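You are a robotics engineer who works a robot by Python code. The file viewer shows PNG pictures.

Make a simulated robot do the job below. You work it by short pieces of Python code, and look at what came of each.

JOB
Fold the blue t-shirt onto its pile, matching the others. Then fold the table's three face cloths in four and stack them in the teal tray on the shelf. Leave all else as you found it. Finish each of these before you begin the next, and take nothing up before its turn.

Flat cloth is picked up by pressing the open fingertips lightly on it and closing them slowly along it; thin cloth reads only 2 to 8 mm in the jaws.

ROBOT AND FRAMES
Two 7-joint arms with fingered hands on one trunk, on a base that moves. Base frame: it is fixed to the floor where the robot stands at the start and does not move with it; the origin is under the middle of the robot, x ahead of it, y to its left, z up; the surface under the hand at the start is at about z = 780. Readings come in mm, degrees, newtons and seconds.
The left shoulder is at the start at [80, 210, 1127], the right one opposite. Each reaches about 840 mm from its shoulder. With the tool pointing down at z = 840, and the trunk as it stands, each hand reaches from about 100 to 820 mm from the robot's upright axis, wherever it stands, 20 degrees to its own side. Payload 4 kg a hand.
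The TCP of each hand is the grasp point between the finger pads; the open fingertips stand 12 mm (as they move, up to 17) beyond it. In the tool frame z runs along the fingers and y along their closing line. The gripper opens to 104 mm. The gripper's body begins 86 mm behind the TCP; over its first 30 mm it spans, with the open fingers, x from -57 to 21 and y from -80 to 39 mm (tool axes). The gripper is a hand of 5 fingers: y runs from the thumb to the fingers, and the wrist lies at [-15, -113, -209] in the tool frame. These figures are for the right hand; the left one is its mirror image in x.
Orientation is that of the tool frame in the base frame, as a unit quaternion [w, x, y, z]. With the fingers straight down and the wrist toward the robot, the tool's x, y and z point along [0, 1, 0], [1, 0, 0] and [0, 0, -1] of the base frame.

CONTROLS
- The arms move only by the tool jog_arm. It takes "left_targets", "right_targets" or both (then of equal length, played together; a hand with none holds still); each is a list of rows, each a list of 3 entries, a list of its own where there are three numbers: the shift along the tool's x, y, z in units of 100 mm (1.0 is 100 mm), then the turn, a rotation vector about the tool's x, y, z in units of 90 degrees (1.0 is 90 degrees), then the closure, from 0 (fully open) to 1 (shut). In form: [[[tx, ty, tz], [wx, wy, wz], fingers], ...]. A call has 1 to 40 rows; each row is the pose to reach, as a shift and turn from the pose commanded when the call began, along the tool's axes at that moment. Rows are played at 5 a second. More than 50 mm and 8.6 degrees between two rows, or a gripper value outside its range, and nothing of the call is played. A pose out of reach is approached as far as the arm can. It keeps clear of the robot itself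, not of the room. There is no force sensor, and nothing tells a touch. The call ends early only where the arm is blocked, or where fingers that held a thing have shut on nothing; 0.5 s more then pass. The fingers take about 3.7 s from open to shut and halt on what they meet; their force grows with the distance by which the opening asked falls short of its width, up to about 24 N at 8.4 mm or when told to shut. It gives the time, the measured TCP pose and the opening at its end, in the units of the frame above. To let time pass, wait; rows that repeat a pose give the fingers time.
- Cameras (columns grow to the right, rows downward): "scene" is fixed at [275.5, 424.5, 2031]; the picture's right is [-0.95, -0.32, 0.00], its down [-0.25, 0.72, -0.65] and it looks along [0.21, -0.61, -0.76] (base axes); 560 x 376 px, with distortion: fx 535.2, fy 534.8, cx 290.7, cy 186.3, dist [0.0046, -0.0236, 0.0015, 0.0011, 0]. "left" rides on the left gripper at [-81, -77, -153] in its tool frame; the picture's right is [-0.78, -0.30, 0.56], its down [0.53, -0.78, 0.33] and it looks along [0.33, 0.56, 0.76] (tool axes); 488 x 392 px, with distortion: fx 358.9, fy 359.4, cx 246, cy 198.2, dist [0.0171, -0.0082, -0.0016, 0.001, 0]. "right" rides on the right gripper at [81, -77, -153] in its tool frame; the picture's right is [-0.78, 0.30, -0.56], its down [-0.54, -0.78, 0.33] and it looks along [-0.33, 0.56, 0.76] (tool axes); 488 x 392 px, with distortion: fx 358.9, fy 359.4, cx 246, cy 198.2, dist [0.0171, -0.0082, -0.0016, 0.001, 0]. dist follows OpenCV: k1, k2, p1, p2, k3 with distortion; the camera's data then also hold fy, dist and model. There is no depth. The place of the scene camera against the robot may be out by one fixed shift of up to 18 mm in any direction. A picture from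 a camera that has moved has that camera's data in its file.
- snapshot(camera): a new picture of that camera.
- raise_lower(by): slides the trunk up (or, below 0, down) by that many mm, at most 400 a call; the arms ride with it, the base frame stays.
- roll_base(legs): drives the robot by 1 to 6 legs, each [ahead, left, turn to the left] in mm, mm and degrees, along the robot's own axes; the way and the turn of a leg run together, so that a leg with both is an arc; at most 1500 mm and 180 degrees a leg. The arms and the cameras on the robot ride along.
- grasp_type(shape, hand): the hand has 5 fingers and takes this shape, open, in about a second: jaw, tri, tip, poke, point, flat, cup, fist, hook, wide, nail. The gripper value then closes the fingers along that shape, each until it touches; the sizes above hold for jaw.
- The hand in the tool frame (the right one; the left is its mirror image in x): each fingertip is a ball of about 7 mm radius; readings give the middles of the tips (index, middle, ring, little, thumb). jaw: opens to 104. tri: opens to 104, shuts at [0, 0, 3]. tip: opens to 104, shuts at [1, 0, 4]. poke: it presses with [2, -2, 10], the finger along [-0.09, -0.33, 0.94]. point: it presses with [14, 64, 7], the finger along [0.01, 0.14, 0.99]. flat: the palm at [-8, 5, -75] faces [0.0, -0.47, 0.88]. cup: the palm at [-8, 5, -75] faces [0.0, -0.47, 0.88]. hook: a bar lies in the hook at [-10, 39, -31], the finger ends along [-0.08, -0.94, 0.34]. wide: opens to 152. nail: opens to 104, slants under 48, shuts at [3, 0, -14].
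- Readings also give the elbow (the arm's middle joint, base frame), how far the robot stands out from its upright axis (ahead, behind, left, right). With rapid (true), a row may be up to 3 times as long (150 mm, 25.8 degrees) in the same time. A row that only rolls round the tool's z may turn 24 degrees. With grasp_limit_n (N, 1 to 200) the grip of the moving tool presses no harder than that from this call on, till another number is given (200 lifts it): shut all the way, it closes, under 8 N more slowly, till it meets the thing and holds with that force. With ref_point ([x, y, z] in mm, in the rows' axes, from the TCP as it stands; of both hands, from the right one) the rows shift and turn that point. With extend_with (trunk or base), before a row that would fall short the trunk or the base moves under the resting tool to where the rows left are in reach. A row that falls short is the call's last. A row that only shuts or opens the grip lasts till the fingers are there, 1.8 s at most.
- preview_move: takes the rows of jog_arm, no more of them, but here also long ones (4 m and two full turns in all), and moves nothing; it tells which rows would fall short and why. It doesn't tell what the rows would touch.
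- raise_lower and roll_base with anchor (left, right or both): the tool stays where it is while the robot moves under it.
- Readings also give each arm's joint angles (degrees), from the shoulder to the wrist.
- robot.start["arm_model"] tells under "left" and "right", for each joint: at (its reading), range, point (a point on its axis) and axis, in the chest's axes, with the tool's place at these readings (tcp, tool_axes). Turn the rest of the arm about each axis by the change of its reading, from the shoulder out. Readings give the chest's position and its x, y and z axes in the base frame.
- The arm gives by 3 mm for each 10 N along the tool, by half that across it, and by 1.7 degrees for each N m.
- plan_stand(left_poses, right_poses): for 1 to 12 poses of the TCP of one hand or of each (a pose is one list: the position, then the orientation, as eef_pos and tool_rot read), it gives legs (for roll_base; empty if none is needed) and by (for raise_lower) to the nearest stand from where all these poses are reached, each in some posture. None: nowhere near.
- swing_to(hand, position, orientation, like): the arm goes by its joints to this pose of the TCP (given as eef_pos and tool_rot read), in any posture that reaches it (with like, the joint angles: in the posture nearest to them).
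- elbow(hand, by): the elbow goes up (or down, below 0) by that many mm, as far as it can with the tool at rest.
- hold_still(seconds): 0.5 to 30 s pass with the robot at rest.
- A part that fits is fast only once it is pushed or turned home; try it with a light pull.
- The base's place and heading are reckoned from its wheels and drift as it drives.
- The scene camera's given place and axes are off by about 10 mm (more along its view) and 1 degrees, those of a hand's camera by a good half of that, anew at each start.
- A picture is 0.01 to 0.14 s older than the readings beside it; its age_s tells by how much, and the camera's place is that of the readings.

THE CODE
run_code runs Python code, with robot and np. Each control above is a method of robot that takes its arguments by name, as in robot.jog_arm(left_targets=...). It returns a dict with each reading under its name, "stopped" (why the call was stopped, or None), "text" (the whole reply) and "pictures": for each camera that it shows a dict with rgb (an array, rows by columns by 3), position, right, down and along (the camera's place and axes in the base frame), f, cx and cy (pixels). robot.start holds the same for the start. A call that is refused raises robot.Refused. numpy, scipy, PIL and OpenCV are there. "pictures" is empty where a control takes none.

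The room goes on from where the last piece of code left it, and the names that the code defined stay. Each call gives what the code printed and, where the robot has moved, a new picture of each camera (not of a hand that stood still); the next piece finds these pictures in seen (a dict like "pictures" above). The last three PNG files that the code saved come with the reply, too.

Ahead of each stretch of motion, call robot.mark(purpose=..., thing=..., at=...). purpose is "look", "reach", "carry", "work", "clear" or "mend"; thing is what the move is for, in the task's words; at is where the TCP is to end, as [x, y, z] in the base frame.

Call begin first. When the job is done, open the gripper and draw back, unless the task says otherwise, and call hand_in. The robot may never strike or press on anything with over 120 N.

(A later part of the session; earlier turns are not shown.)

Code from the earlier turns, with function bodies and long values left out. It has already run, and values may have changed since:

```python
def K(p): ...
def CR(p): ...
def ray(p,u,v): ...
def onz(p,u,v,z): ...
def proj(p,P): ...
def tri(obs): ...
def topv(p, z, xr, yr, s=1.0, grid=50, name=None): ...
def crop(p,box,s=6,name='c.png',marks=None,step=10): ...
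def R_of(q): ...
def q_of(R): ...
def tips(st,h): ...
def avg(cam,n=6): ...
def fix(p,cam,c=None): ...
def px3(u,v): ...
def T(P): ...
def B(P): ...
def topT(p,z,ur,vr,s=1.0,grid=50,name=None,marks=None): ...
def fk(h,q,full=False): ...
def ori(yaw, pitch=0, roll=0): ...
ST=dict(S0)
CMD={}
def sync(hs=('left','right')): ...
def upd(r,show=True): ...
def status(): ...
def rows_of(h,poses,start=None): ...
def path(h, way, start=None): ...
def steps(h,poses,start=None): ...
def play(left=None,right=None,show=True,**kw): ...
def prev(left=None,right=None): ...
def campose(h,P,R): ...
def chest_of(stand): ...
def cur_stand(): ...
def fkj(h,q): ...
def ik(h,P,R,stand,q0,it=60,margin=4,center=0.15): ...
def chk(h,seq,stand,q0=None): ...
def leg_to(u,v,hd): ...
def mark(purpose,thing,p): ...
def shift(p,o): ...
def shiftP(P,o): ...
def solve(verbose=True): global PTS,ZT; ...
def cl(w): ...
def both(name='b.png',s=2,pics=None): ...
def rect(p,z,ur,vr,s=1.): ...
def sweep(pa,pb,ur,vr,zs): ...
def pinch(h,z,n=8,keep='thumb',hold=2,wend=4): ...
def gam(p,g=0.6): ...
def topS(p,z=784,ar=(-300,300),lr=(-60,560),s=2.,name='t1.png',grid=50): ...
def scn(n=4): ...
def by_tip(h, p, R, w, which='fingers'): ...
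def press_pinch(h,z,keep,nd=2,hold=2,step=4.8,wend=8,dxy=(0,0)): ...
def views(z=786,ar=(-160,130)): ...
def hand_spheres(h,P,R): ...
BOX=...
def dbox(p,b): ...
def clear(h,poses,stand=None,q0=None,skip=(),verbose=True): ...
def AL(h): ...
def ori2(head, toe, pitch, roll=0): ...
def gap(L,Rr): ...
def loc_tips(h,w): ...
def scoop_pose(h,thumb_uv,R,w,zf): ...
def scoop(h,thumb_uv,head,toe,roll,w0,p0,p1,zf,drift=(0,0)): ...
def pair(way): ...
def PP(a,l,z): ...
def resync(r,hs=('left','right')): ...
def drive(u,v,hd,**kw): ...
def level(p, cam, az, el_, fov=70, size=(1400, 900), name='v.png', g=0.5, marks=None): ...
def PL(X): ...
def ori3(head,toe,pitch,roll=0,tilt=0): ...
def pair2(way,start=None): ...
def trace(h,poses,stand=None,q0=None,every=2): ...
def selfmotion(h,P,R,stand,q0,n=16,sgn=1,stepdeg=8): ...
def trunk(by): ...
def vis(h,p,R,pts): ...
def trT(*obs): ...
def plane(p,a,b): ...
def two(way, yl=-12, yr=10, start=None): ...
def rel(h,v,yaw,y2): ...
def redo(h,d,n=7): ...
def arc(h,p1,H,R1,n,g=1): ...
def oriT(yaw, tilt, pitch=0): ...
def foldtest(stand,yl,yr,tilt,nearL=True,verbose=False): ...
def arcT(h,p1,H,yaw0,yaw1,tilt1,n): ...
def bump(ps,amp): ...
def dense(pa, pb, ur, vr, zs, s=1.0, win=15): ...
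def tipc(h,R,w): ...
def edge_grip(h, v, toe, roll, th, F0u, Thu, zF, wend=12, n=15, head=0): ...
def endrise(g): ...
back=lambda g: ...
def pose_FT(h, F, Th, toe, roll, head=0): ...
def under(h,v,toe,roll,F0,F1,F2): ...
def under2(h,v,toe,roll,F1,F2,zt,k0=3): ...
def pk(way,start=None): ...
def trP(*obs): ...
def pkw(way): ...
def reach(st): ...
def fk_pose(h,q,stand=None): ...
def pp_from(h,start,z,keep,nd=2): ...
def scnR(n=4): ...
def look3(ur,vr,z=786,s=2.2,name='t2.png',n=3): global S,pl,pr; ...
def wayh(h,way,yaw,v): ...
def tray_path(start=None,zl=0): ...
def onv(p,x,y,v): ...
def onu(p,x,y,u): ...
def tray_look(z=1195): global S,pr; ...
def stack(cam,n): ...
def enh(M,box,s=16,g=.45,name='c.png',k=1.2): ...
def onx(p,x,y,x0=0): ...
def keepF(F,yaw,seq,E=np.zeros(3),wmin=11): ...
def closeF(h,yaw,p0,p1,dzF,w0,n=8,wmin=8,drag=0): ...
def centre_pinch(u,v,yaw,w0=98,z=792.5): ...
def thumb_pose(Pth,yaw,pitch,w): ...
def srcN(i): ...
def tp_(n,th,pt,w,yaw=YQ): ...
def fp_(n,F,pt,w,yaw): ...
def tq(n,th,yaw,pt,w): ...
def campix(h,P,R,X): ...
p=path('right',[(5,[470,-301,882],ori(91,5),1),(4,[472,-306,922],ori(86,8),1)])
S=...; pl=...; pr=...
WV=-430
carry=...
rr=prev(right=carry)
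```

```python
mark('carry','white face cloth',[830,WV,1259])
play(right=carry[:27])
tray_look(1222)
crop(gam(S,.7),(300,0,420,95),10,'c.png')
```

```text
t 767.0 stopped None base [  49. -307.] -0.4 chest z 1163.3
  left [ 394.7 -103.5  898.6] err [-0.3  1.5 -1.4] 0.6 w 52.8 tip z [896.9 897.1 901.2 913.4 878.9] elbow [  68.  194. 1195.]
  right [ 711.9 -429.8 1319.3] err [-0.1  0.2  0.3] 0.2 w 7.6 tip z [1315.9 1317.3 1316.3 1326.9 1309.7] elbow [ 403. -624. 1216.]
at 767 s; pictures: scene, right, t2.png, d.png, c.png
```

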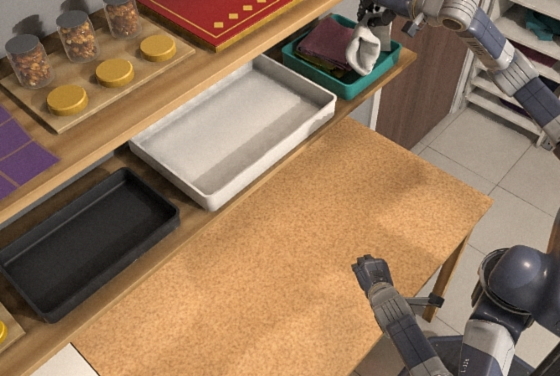

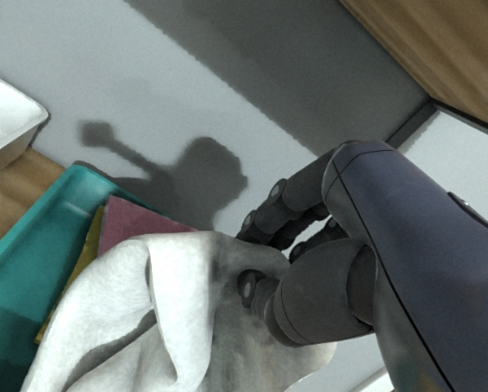

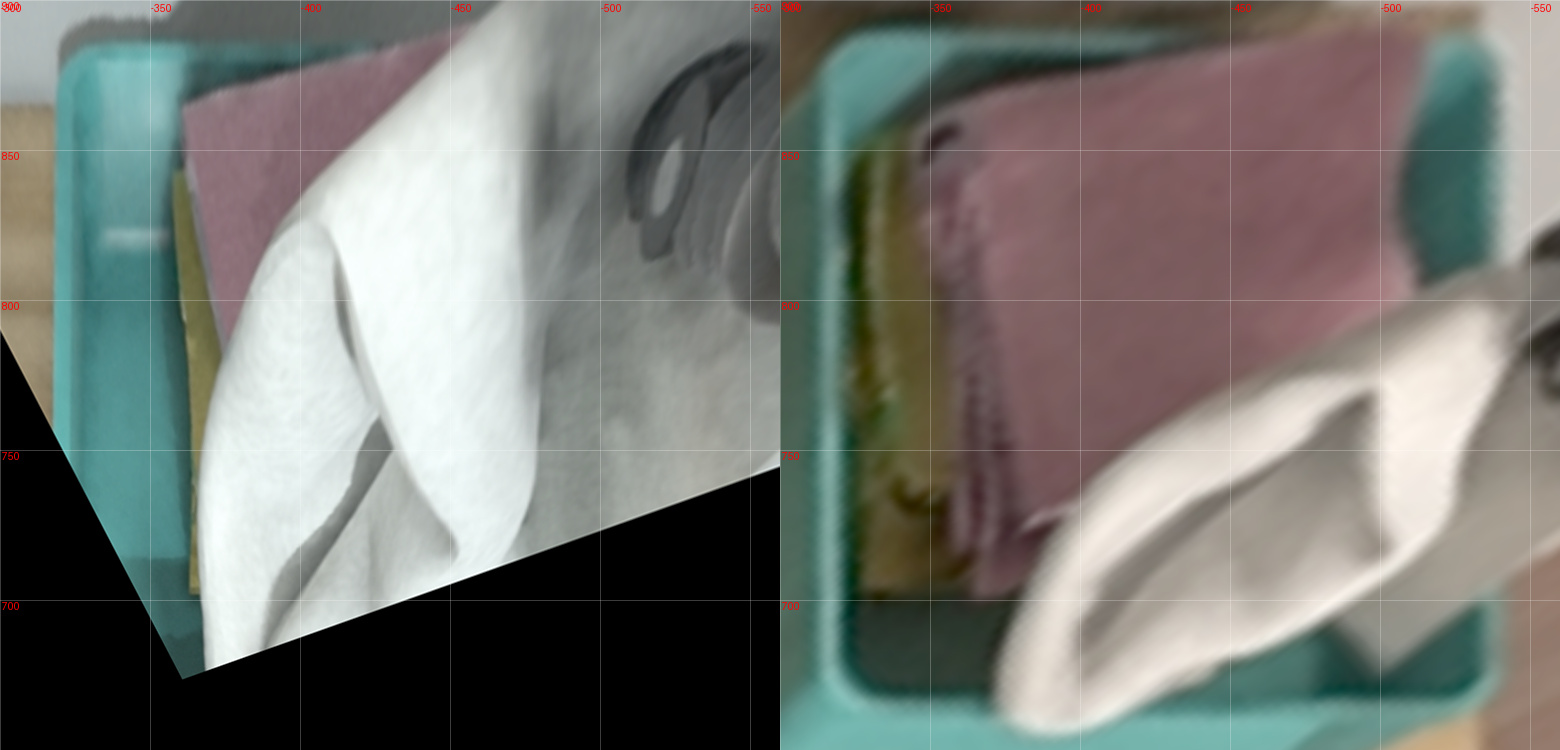

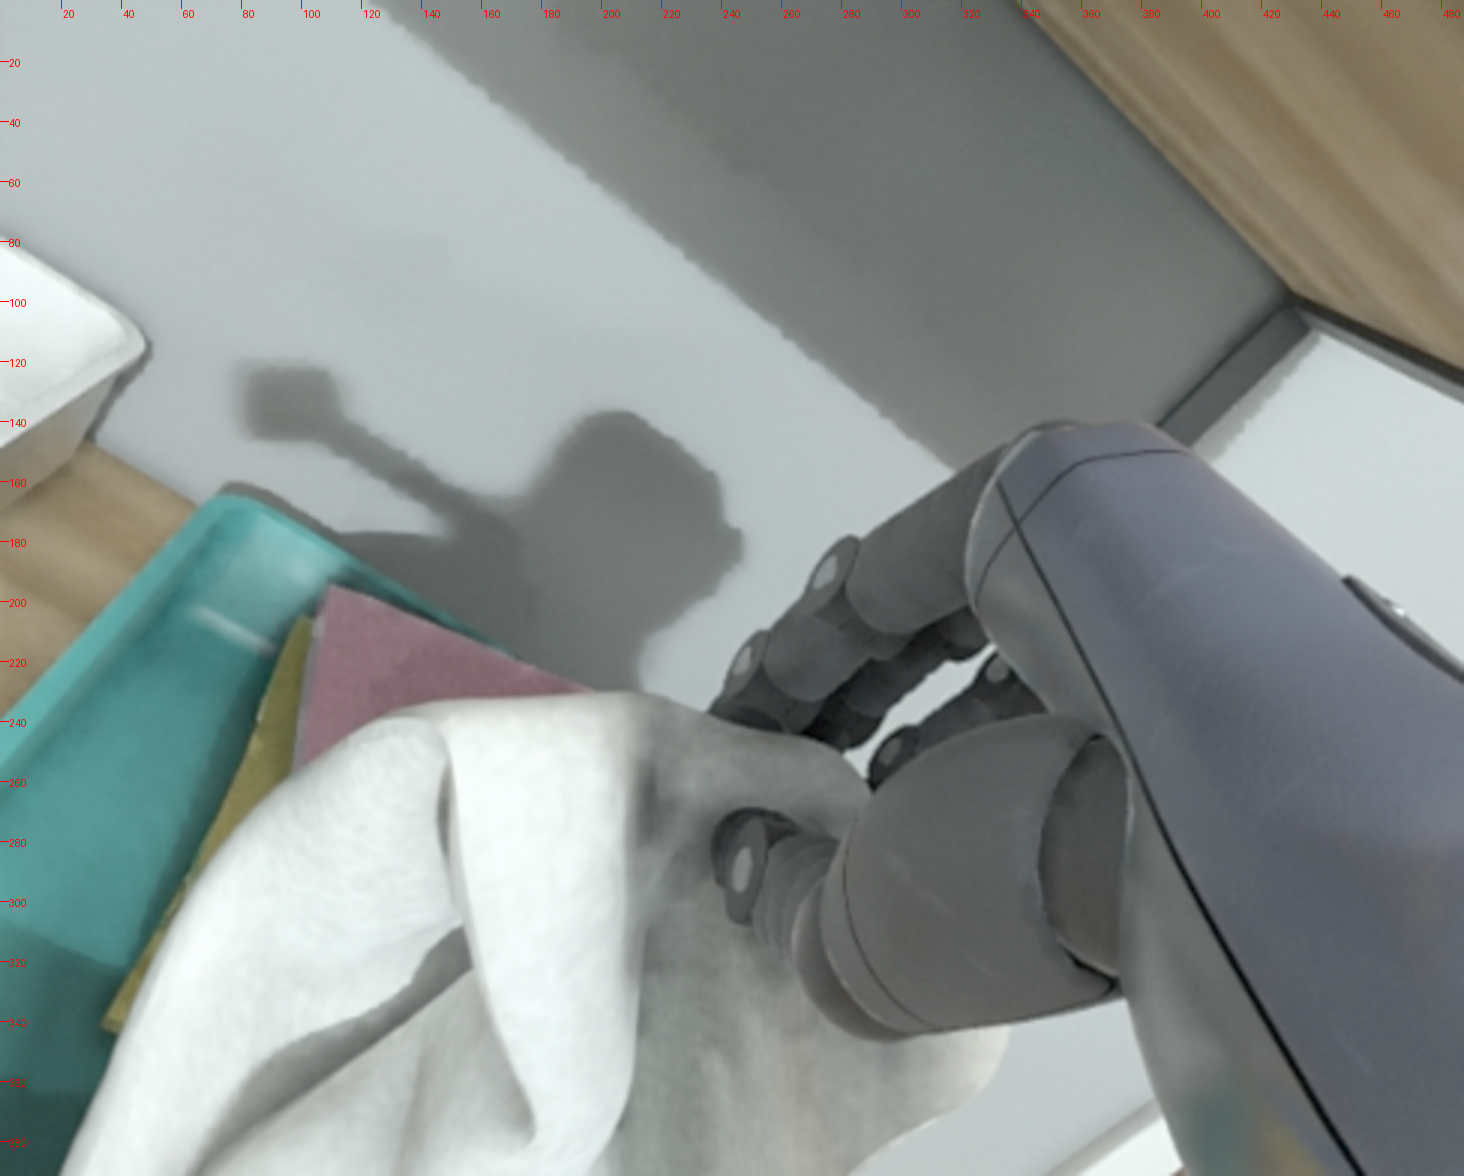

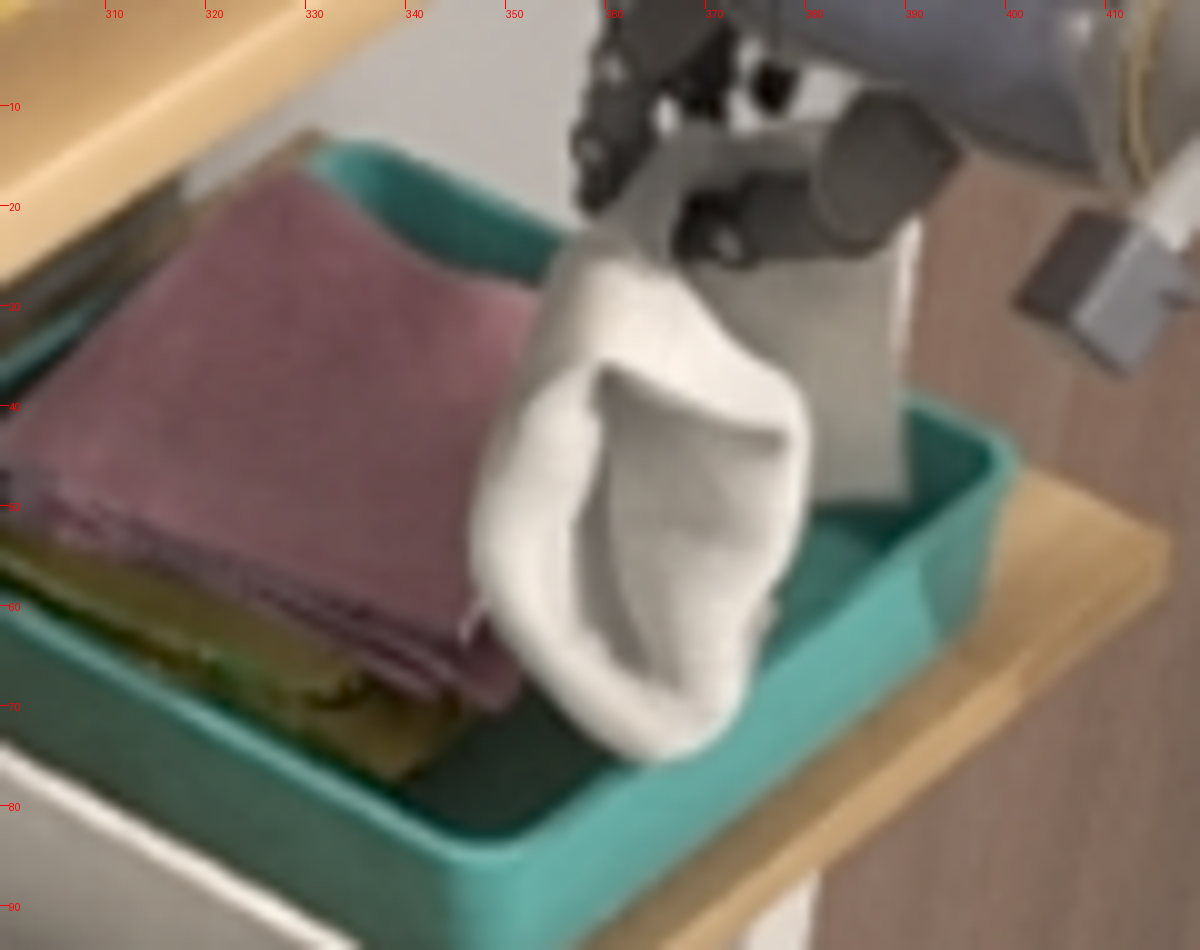

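```python
p=path('right',[(5,[765,WV,1303],ori(-1,32),1),(4,[803,WV,1282],ori(-1,29.5),1)])
clear('right',p)
play(right=p)
tray_look(1235)
crop(gam(S,.7),(295,0,415,95),10,'c.png')
```

```text
right ik err 0.0 {'upper': (20, 8, 9)} q [  3.  98. -31.  45.  19. -72.  20.]
t 770.6 stopped None base [  49. -307.] -0.4 chest z 1163.3
  left [ 394.8 -103.4  898.5] err [-0.2  1.6 -1.5] 0.6 w 52.8 tip z [896.8 897.  901.1 913.3 878.8] elbow [  68.  194. 1195.]
  right [ 803.9 -429.3 1282.1] err [0.9 0.7 0.1] 0.2 w 5.5 tip z [1277.6 1277.3 1277.8 1289.2 1271.8] elbow [ 416. -581. 1215.]
at 771 s; pictures: scene, right, t2.png, d.png, c.png
```

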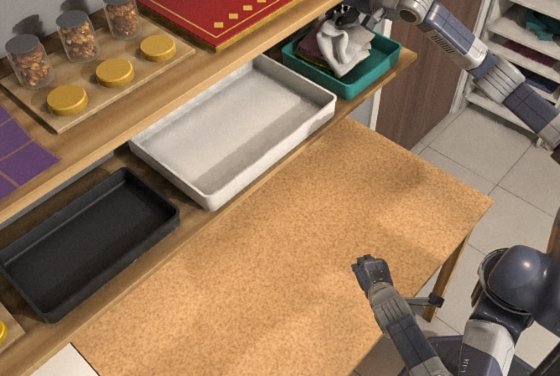

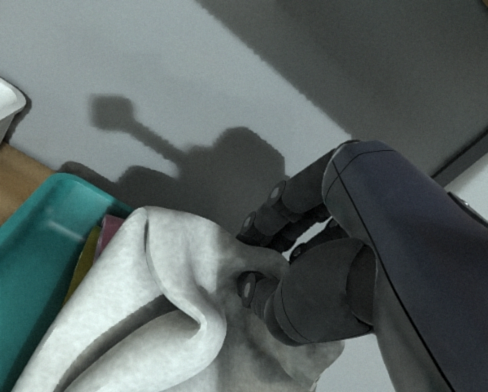

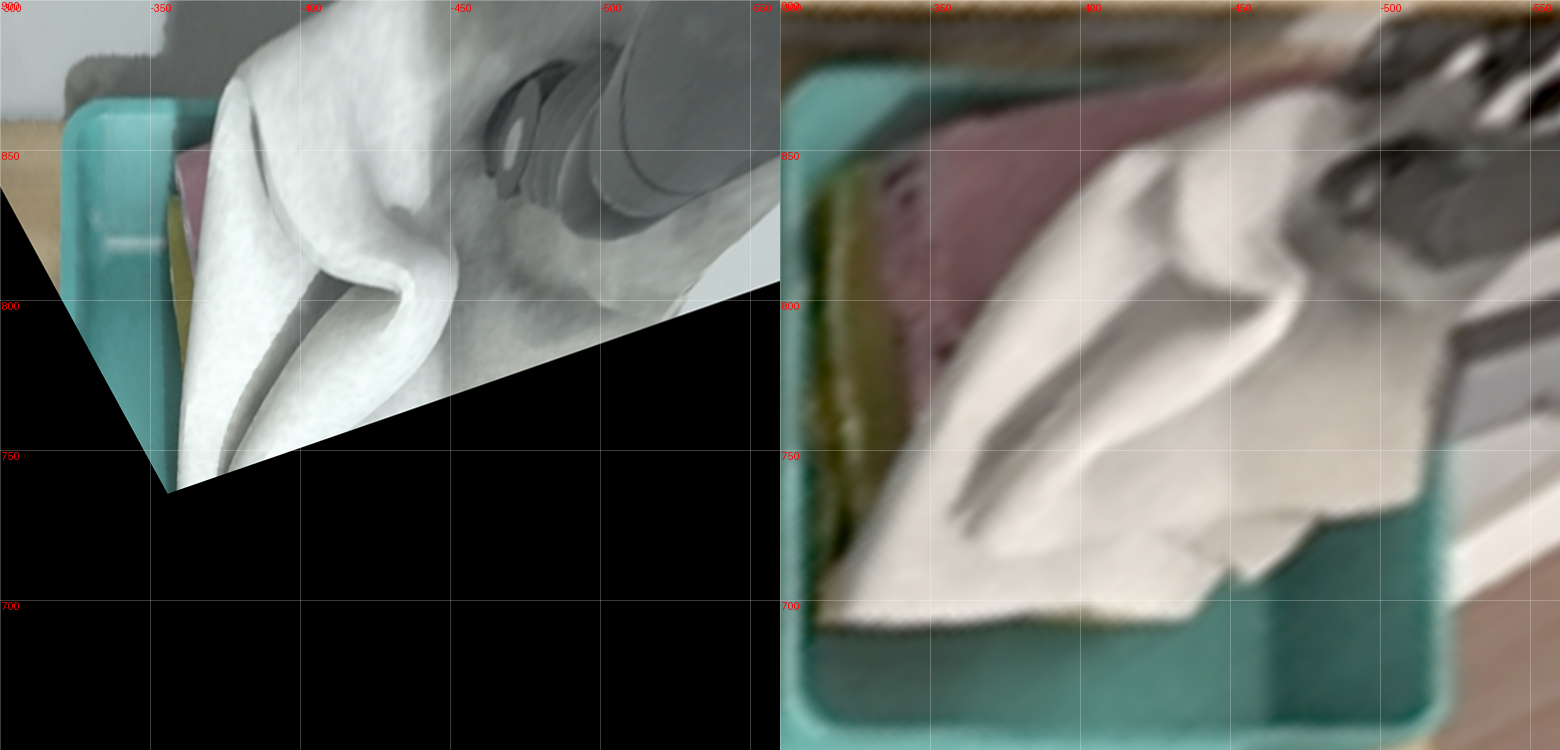

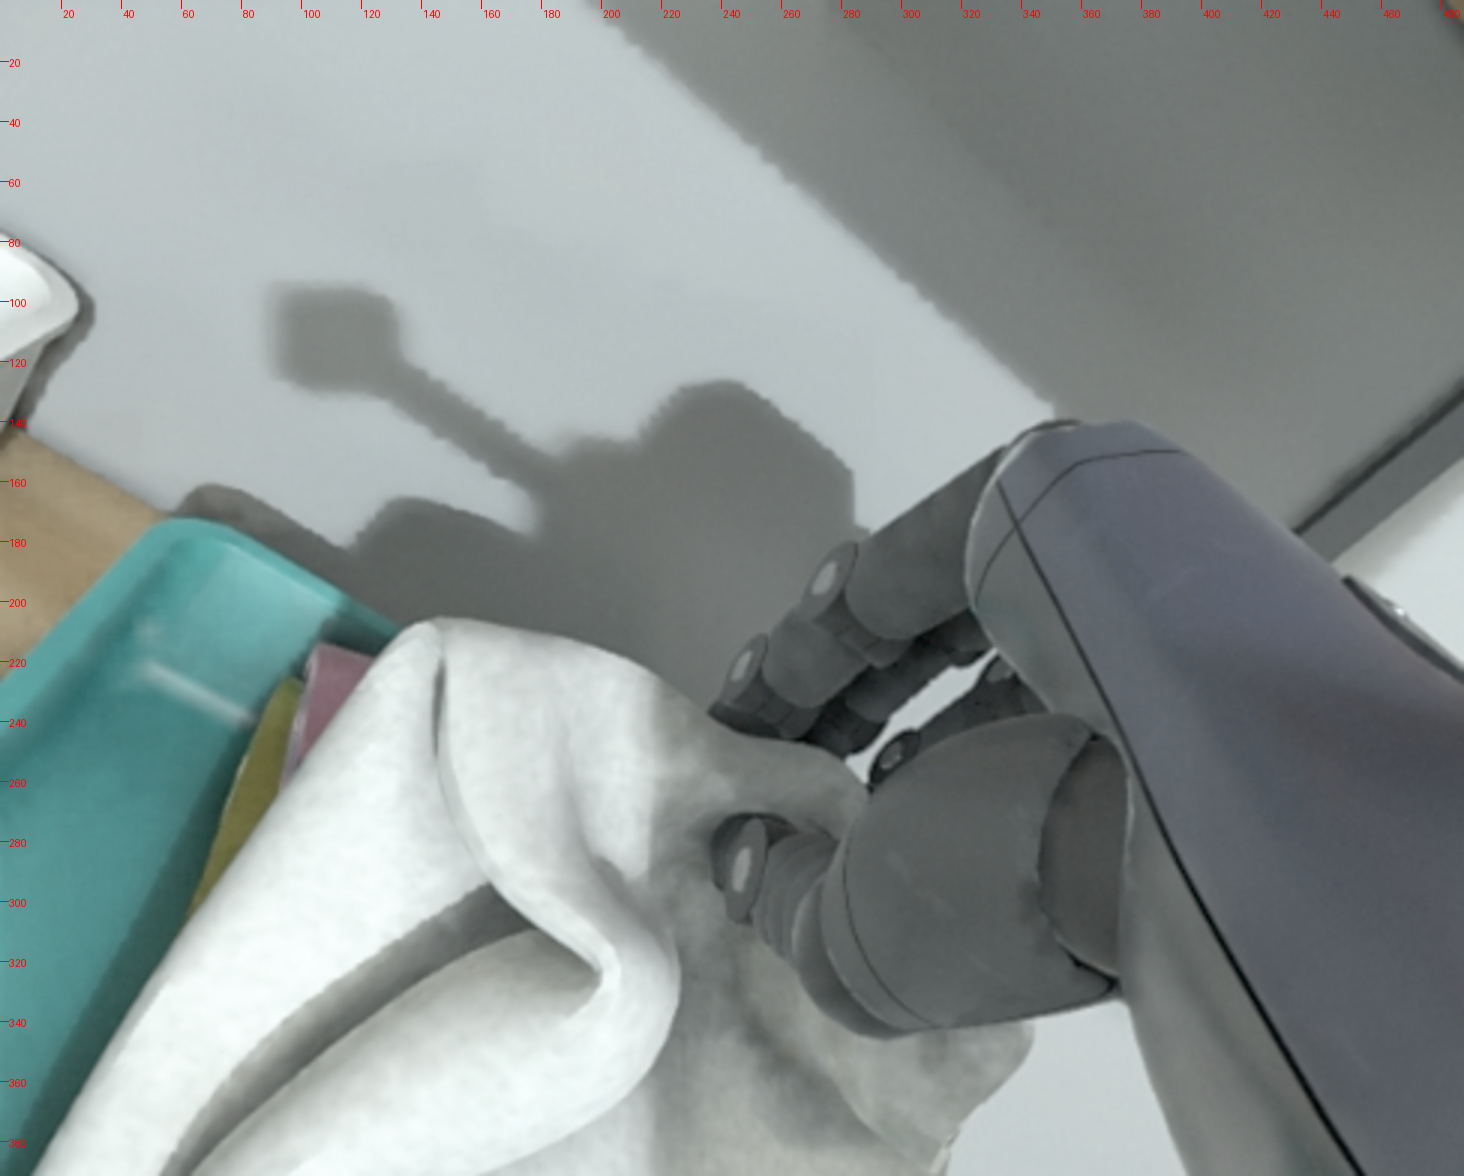

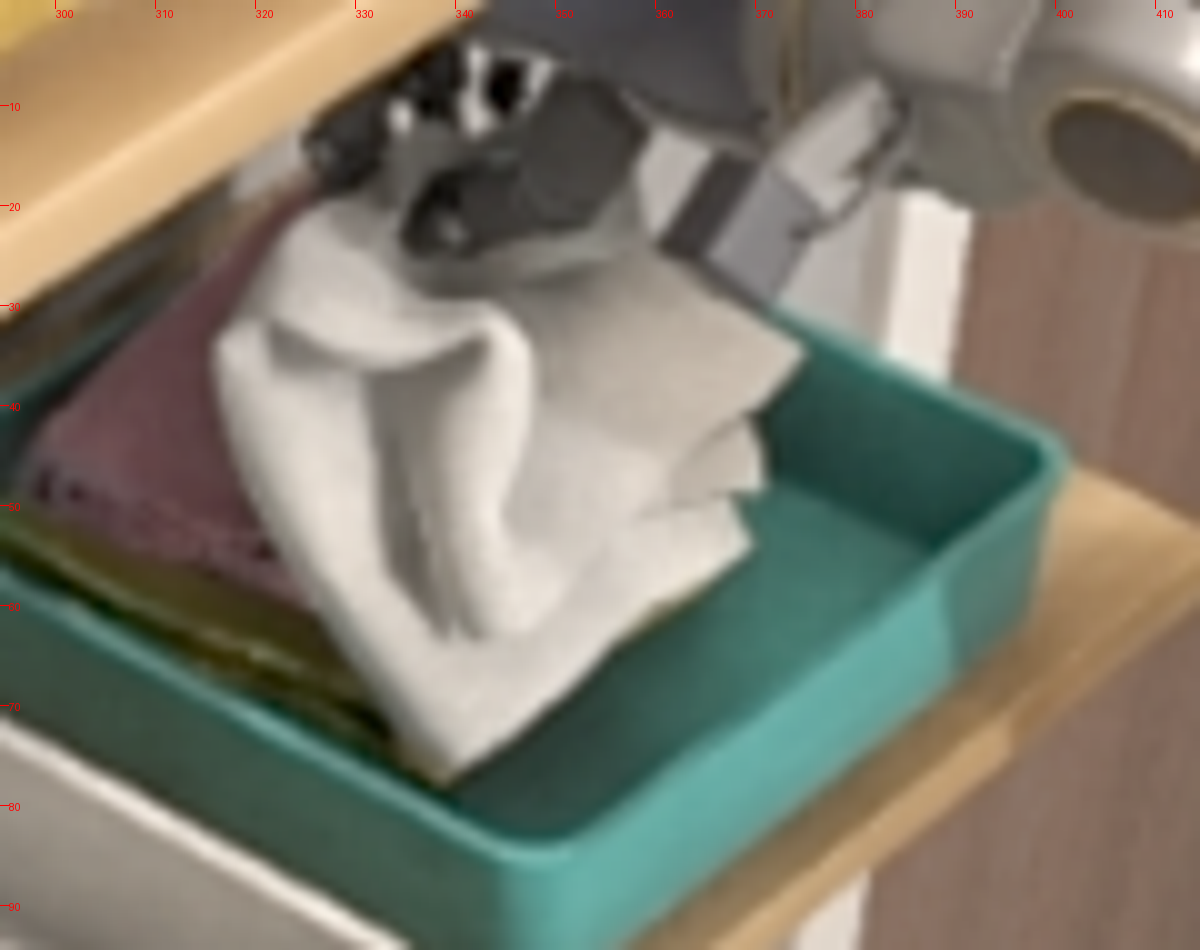

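```python
S=scnR(20); pr=fix(avg('right',12),'right')
for nm,a,b in [('apex',(319.5,32),(146,208)),('apex2',(321.5,32.5),(146,216)),('edge mid',(331,36),(163,292)),('kink in',(343,33.5),(200,326)),('kink out',(347,33),(226,332)),('ridge top',(328,19.5),(212,222))]:
    print(nm,trT((S,*a),(pr,*b)))
for nm,px in dict(lowL=(340,76),topL=(344,63),lowR=(369.5,53.5),midR=(370.5,48),topR=(375,35),notch=(358.5,51),topR2=(358,25)).items():
    print(nm,[T(onz(S,*px,z)).round() for z in (1215,1230,1245,1260)])
print(ST['right_fingertips'])
crop(gam(S,.9),(305,5,385,85),15,'c.png')
crop(gam(pr,1.0),(0,180,360,392),5,'d.png',step=20)
```

```text
apex (array([ 799.9, -367.1, 1286.6]), array([0.1, 0.1]))
apex2 (array([ 794.6, -368.5, 1286.7]), array([0., 0.]))
edge mid (array([ 783.7, -394.5, 1265.6]), array([2.5, 2.5]))
kink in (array([ 756.9, -404.9, 1281.8]), array([0.3, 0.3]))
kink out (array([ 753.1, -413.5, 1284.3]), array([3.1, 3.1]))
ridge top (array([ 797.8, -395.5, 1303.9]), array([3.5, 3.5]))
lowL [array([ 710., -342., 1215.]), array([ 699., -326., 1230.]), array([ 688., -311., 1245.]), array([ 677., -295., 1260.])]
topL [array([ 735., -388., 1215.]), array([ 723., -372., 1230.]), array([ 712., -356., 1245.]), array([ 700., -339., 1260.])]
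lowR [array([ 711., -461., 1215.]), array([ 700., -444., 1230.]), array([ 688., -426., 1245.]), array([ 677., -408., 1260.])]
midR [array([ 723., -482., 1215.]), array([ 712., -464., 1230.]), array([ 700., -446., 1245.]), array([ 689., -428., 1260.])]
topR [array([ 748., -535., 1215.]), array([ 736., -516., 1230.]), array([ 725., -497., 1245.]), array([ 713., -479., 1260.])]
notch [array([ 738., -451., 1215.]), array([ 727., -434., 1230.]), array([ 715., -416., 1245.]), array([ 703., -399., 1260.])]
topR2 [array([ 810., -543., 1215.]), array([ 797., -524., 1230.]), array([ 784., -505., 1245.]), array([ 771., -486., 1260.])]
[[4.4, 11.8, 3.8], [-11.1, 14.2, 5.5], [-28.2, 7.2, 1.0], [-41.7, 7.7, -11.9], [-6.5, -5.0, 1.0]]
at 771 s; pictures: c.png, d.png
```

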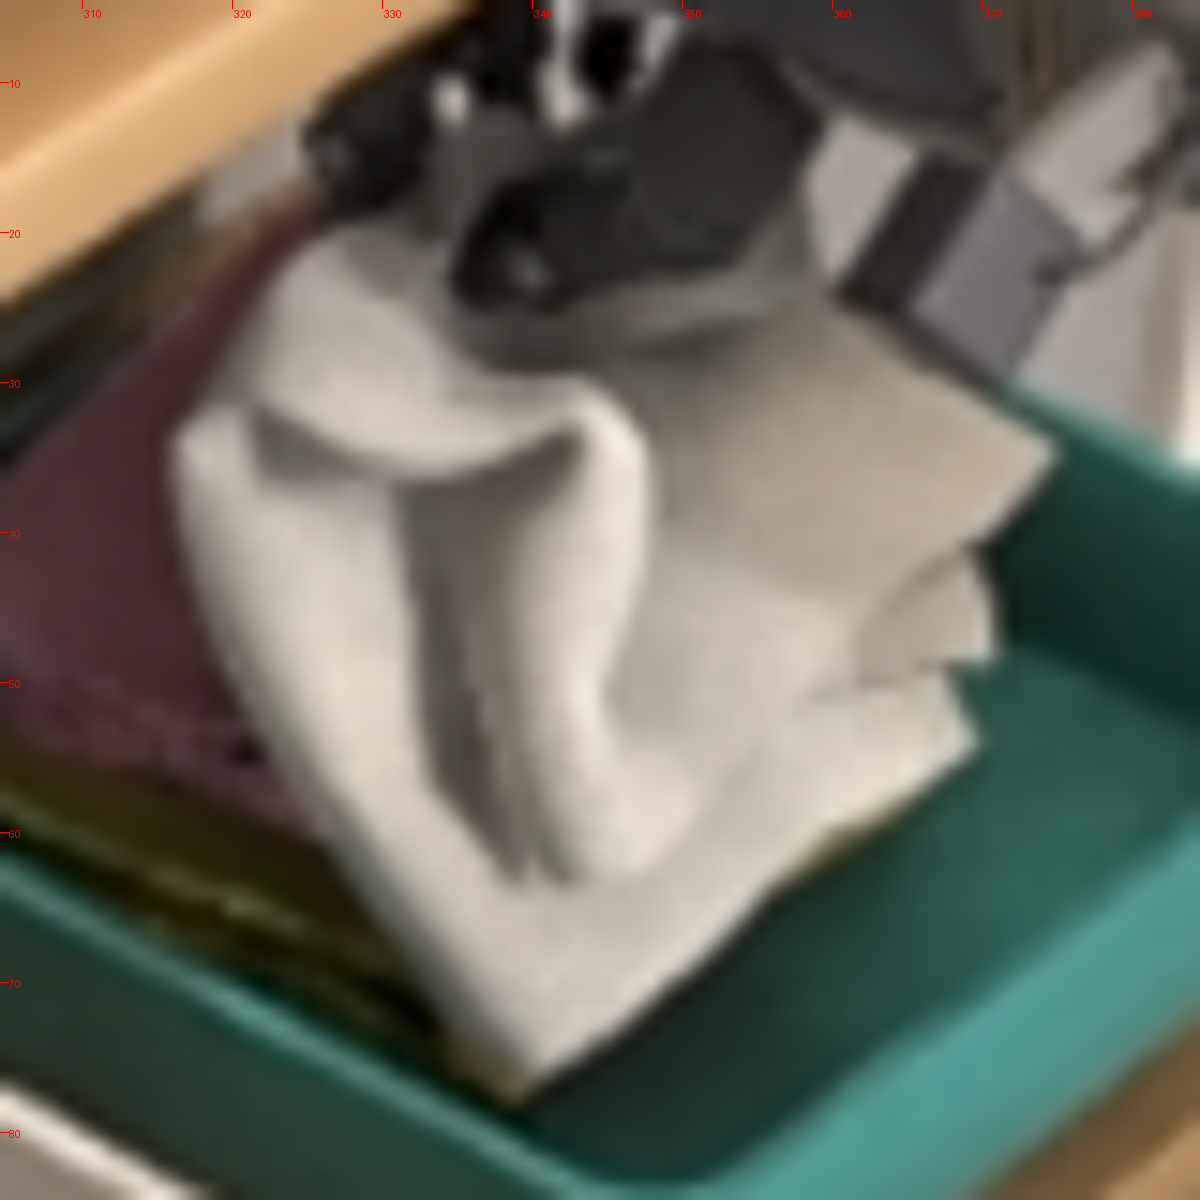

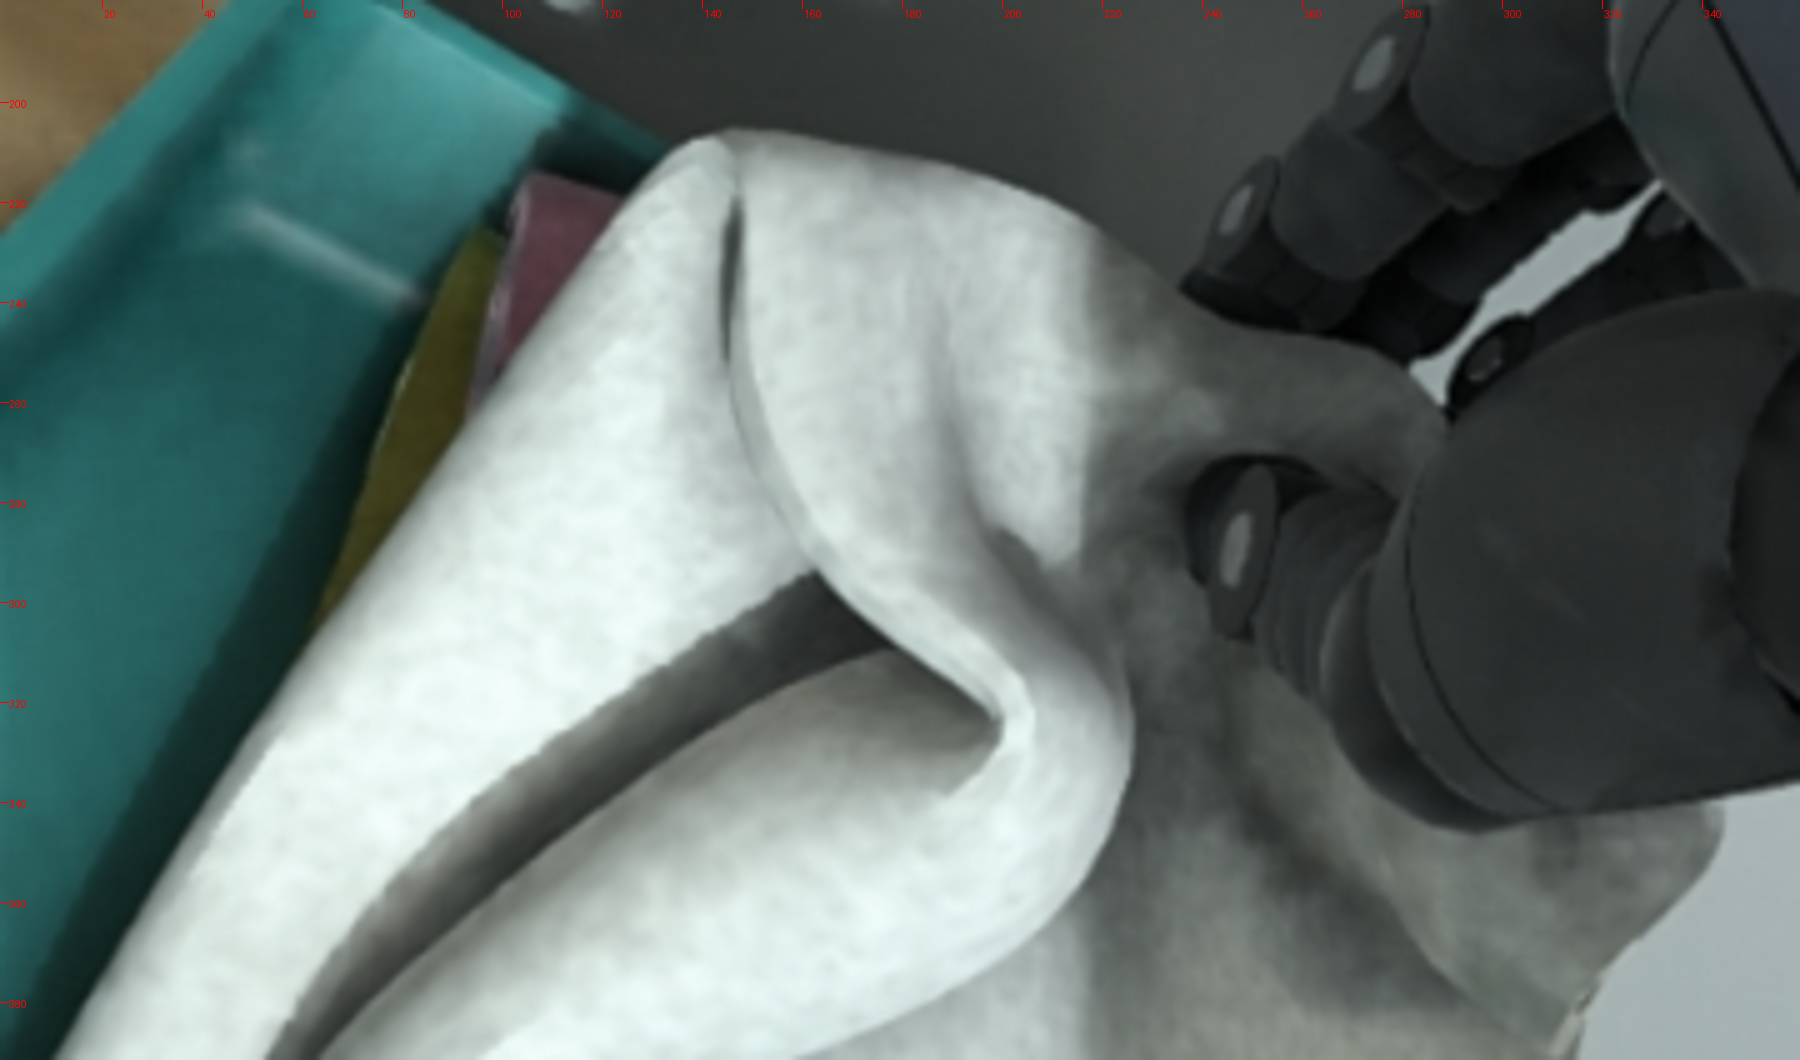

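```python
p=path('right',[(4,[812,WV,1318],ori(-1,45),1),(5,[832,WV,1356],ori(-1,60),1)])
print(steps('right',p)); q=clear('right',p)
p2=path('right',[(4,[880,WV,1356],ori(-1,62),1),(3,[868,WV,1322],ori(-1,58),1),(3,[842,WV,1293],ori(-1,52),1),(4,[800,WV,1266],ori(-1,45),1),(4,[755,WV,1248],ori(-1,39),1)],start=p[-1])
clear('right',p2,q0=q)
rr=prev(right=p+p2)
```

```text
(np.float64(12.2), np.float64(3.9))
right ik err 0.0 {'upper': (22, 7, 4)} q [  6.  90. -33.  55.   1. -46.  32.]
right ik err 0.0 {'shelf': (54, 16, 7), 'upper': (23, 0, 4), 'wall': (40, 3, 0), 'tray_near': (17, 17, 7)} q [  3.  78. -22.  75.   3. -76.  20.]
every row is in reach
right fingertips at the last pose, as now bent (base frame): [[545.0, -687.0, 1253.0], [541.0, -702.0, 1253.0], [528.0, -715.0, 1252.0], [515.0, -724.0, 1262.0], [527.0, -691.0, 1244.0]]
at 771 s; pictures: scene
```

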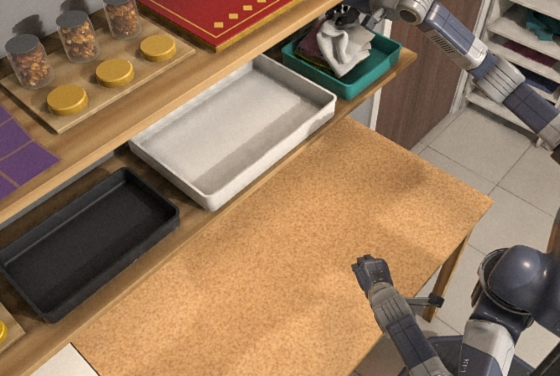

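```python
mark('mend','white face cloth',[832,WV,1356])
play(right=p)
tray_look(1235)
crop(gam(S,.7),(280,0,400,95),11,'c.png')
```

```text
t 773.6 stopped None base [  49. -307.] -0.4 chest z 1164.0
  left [ 394.8 -103.6  898.6] err [-0.2  1.4 -1.4] 0.6 w 52.8 tip z [896.9 897.1 901.2 913.4 878.9] elbow [  69.  194. 1195.]
  right [ 831.7 -430.2 1356.2] err [-0.3 -0.2  0.2] 0.2 w 5.0 tip z [1358.2 1359.1 1354.1 1361.5 1346.5] elbow [ 413. -607. 1186.]
at 774 s; pictures: scene, right, t2.png, d.png, c.png
```

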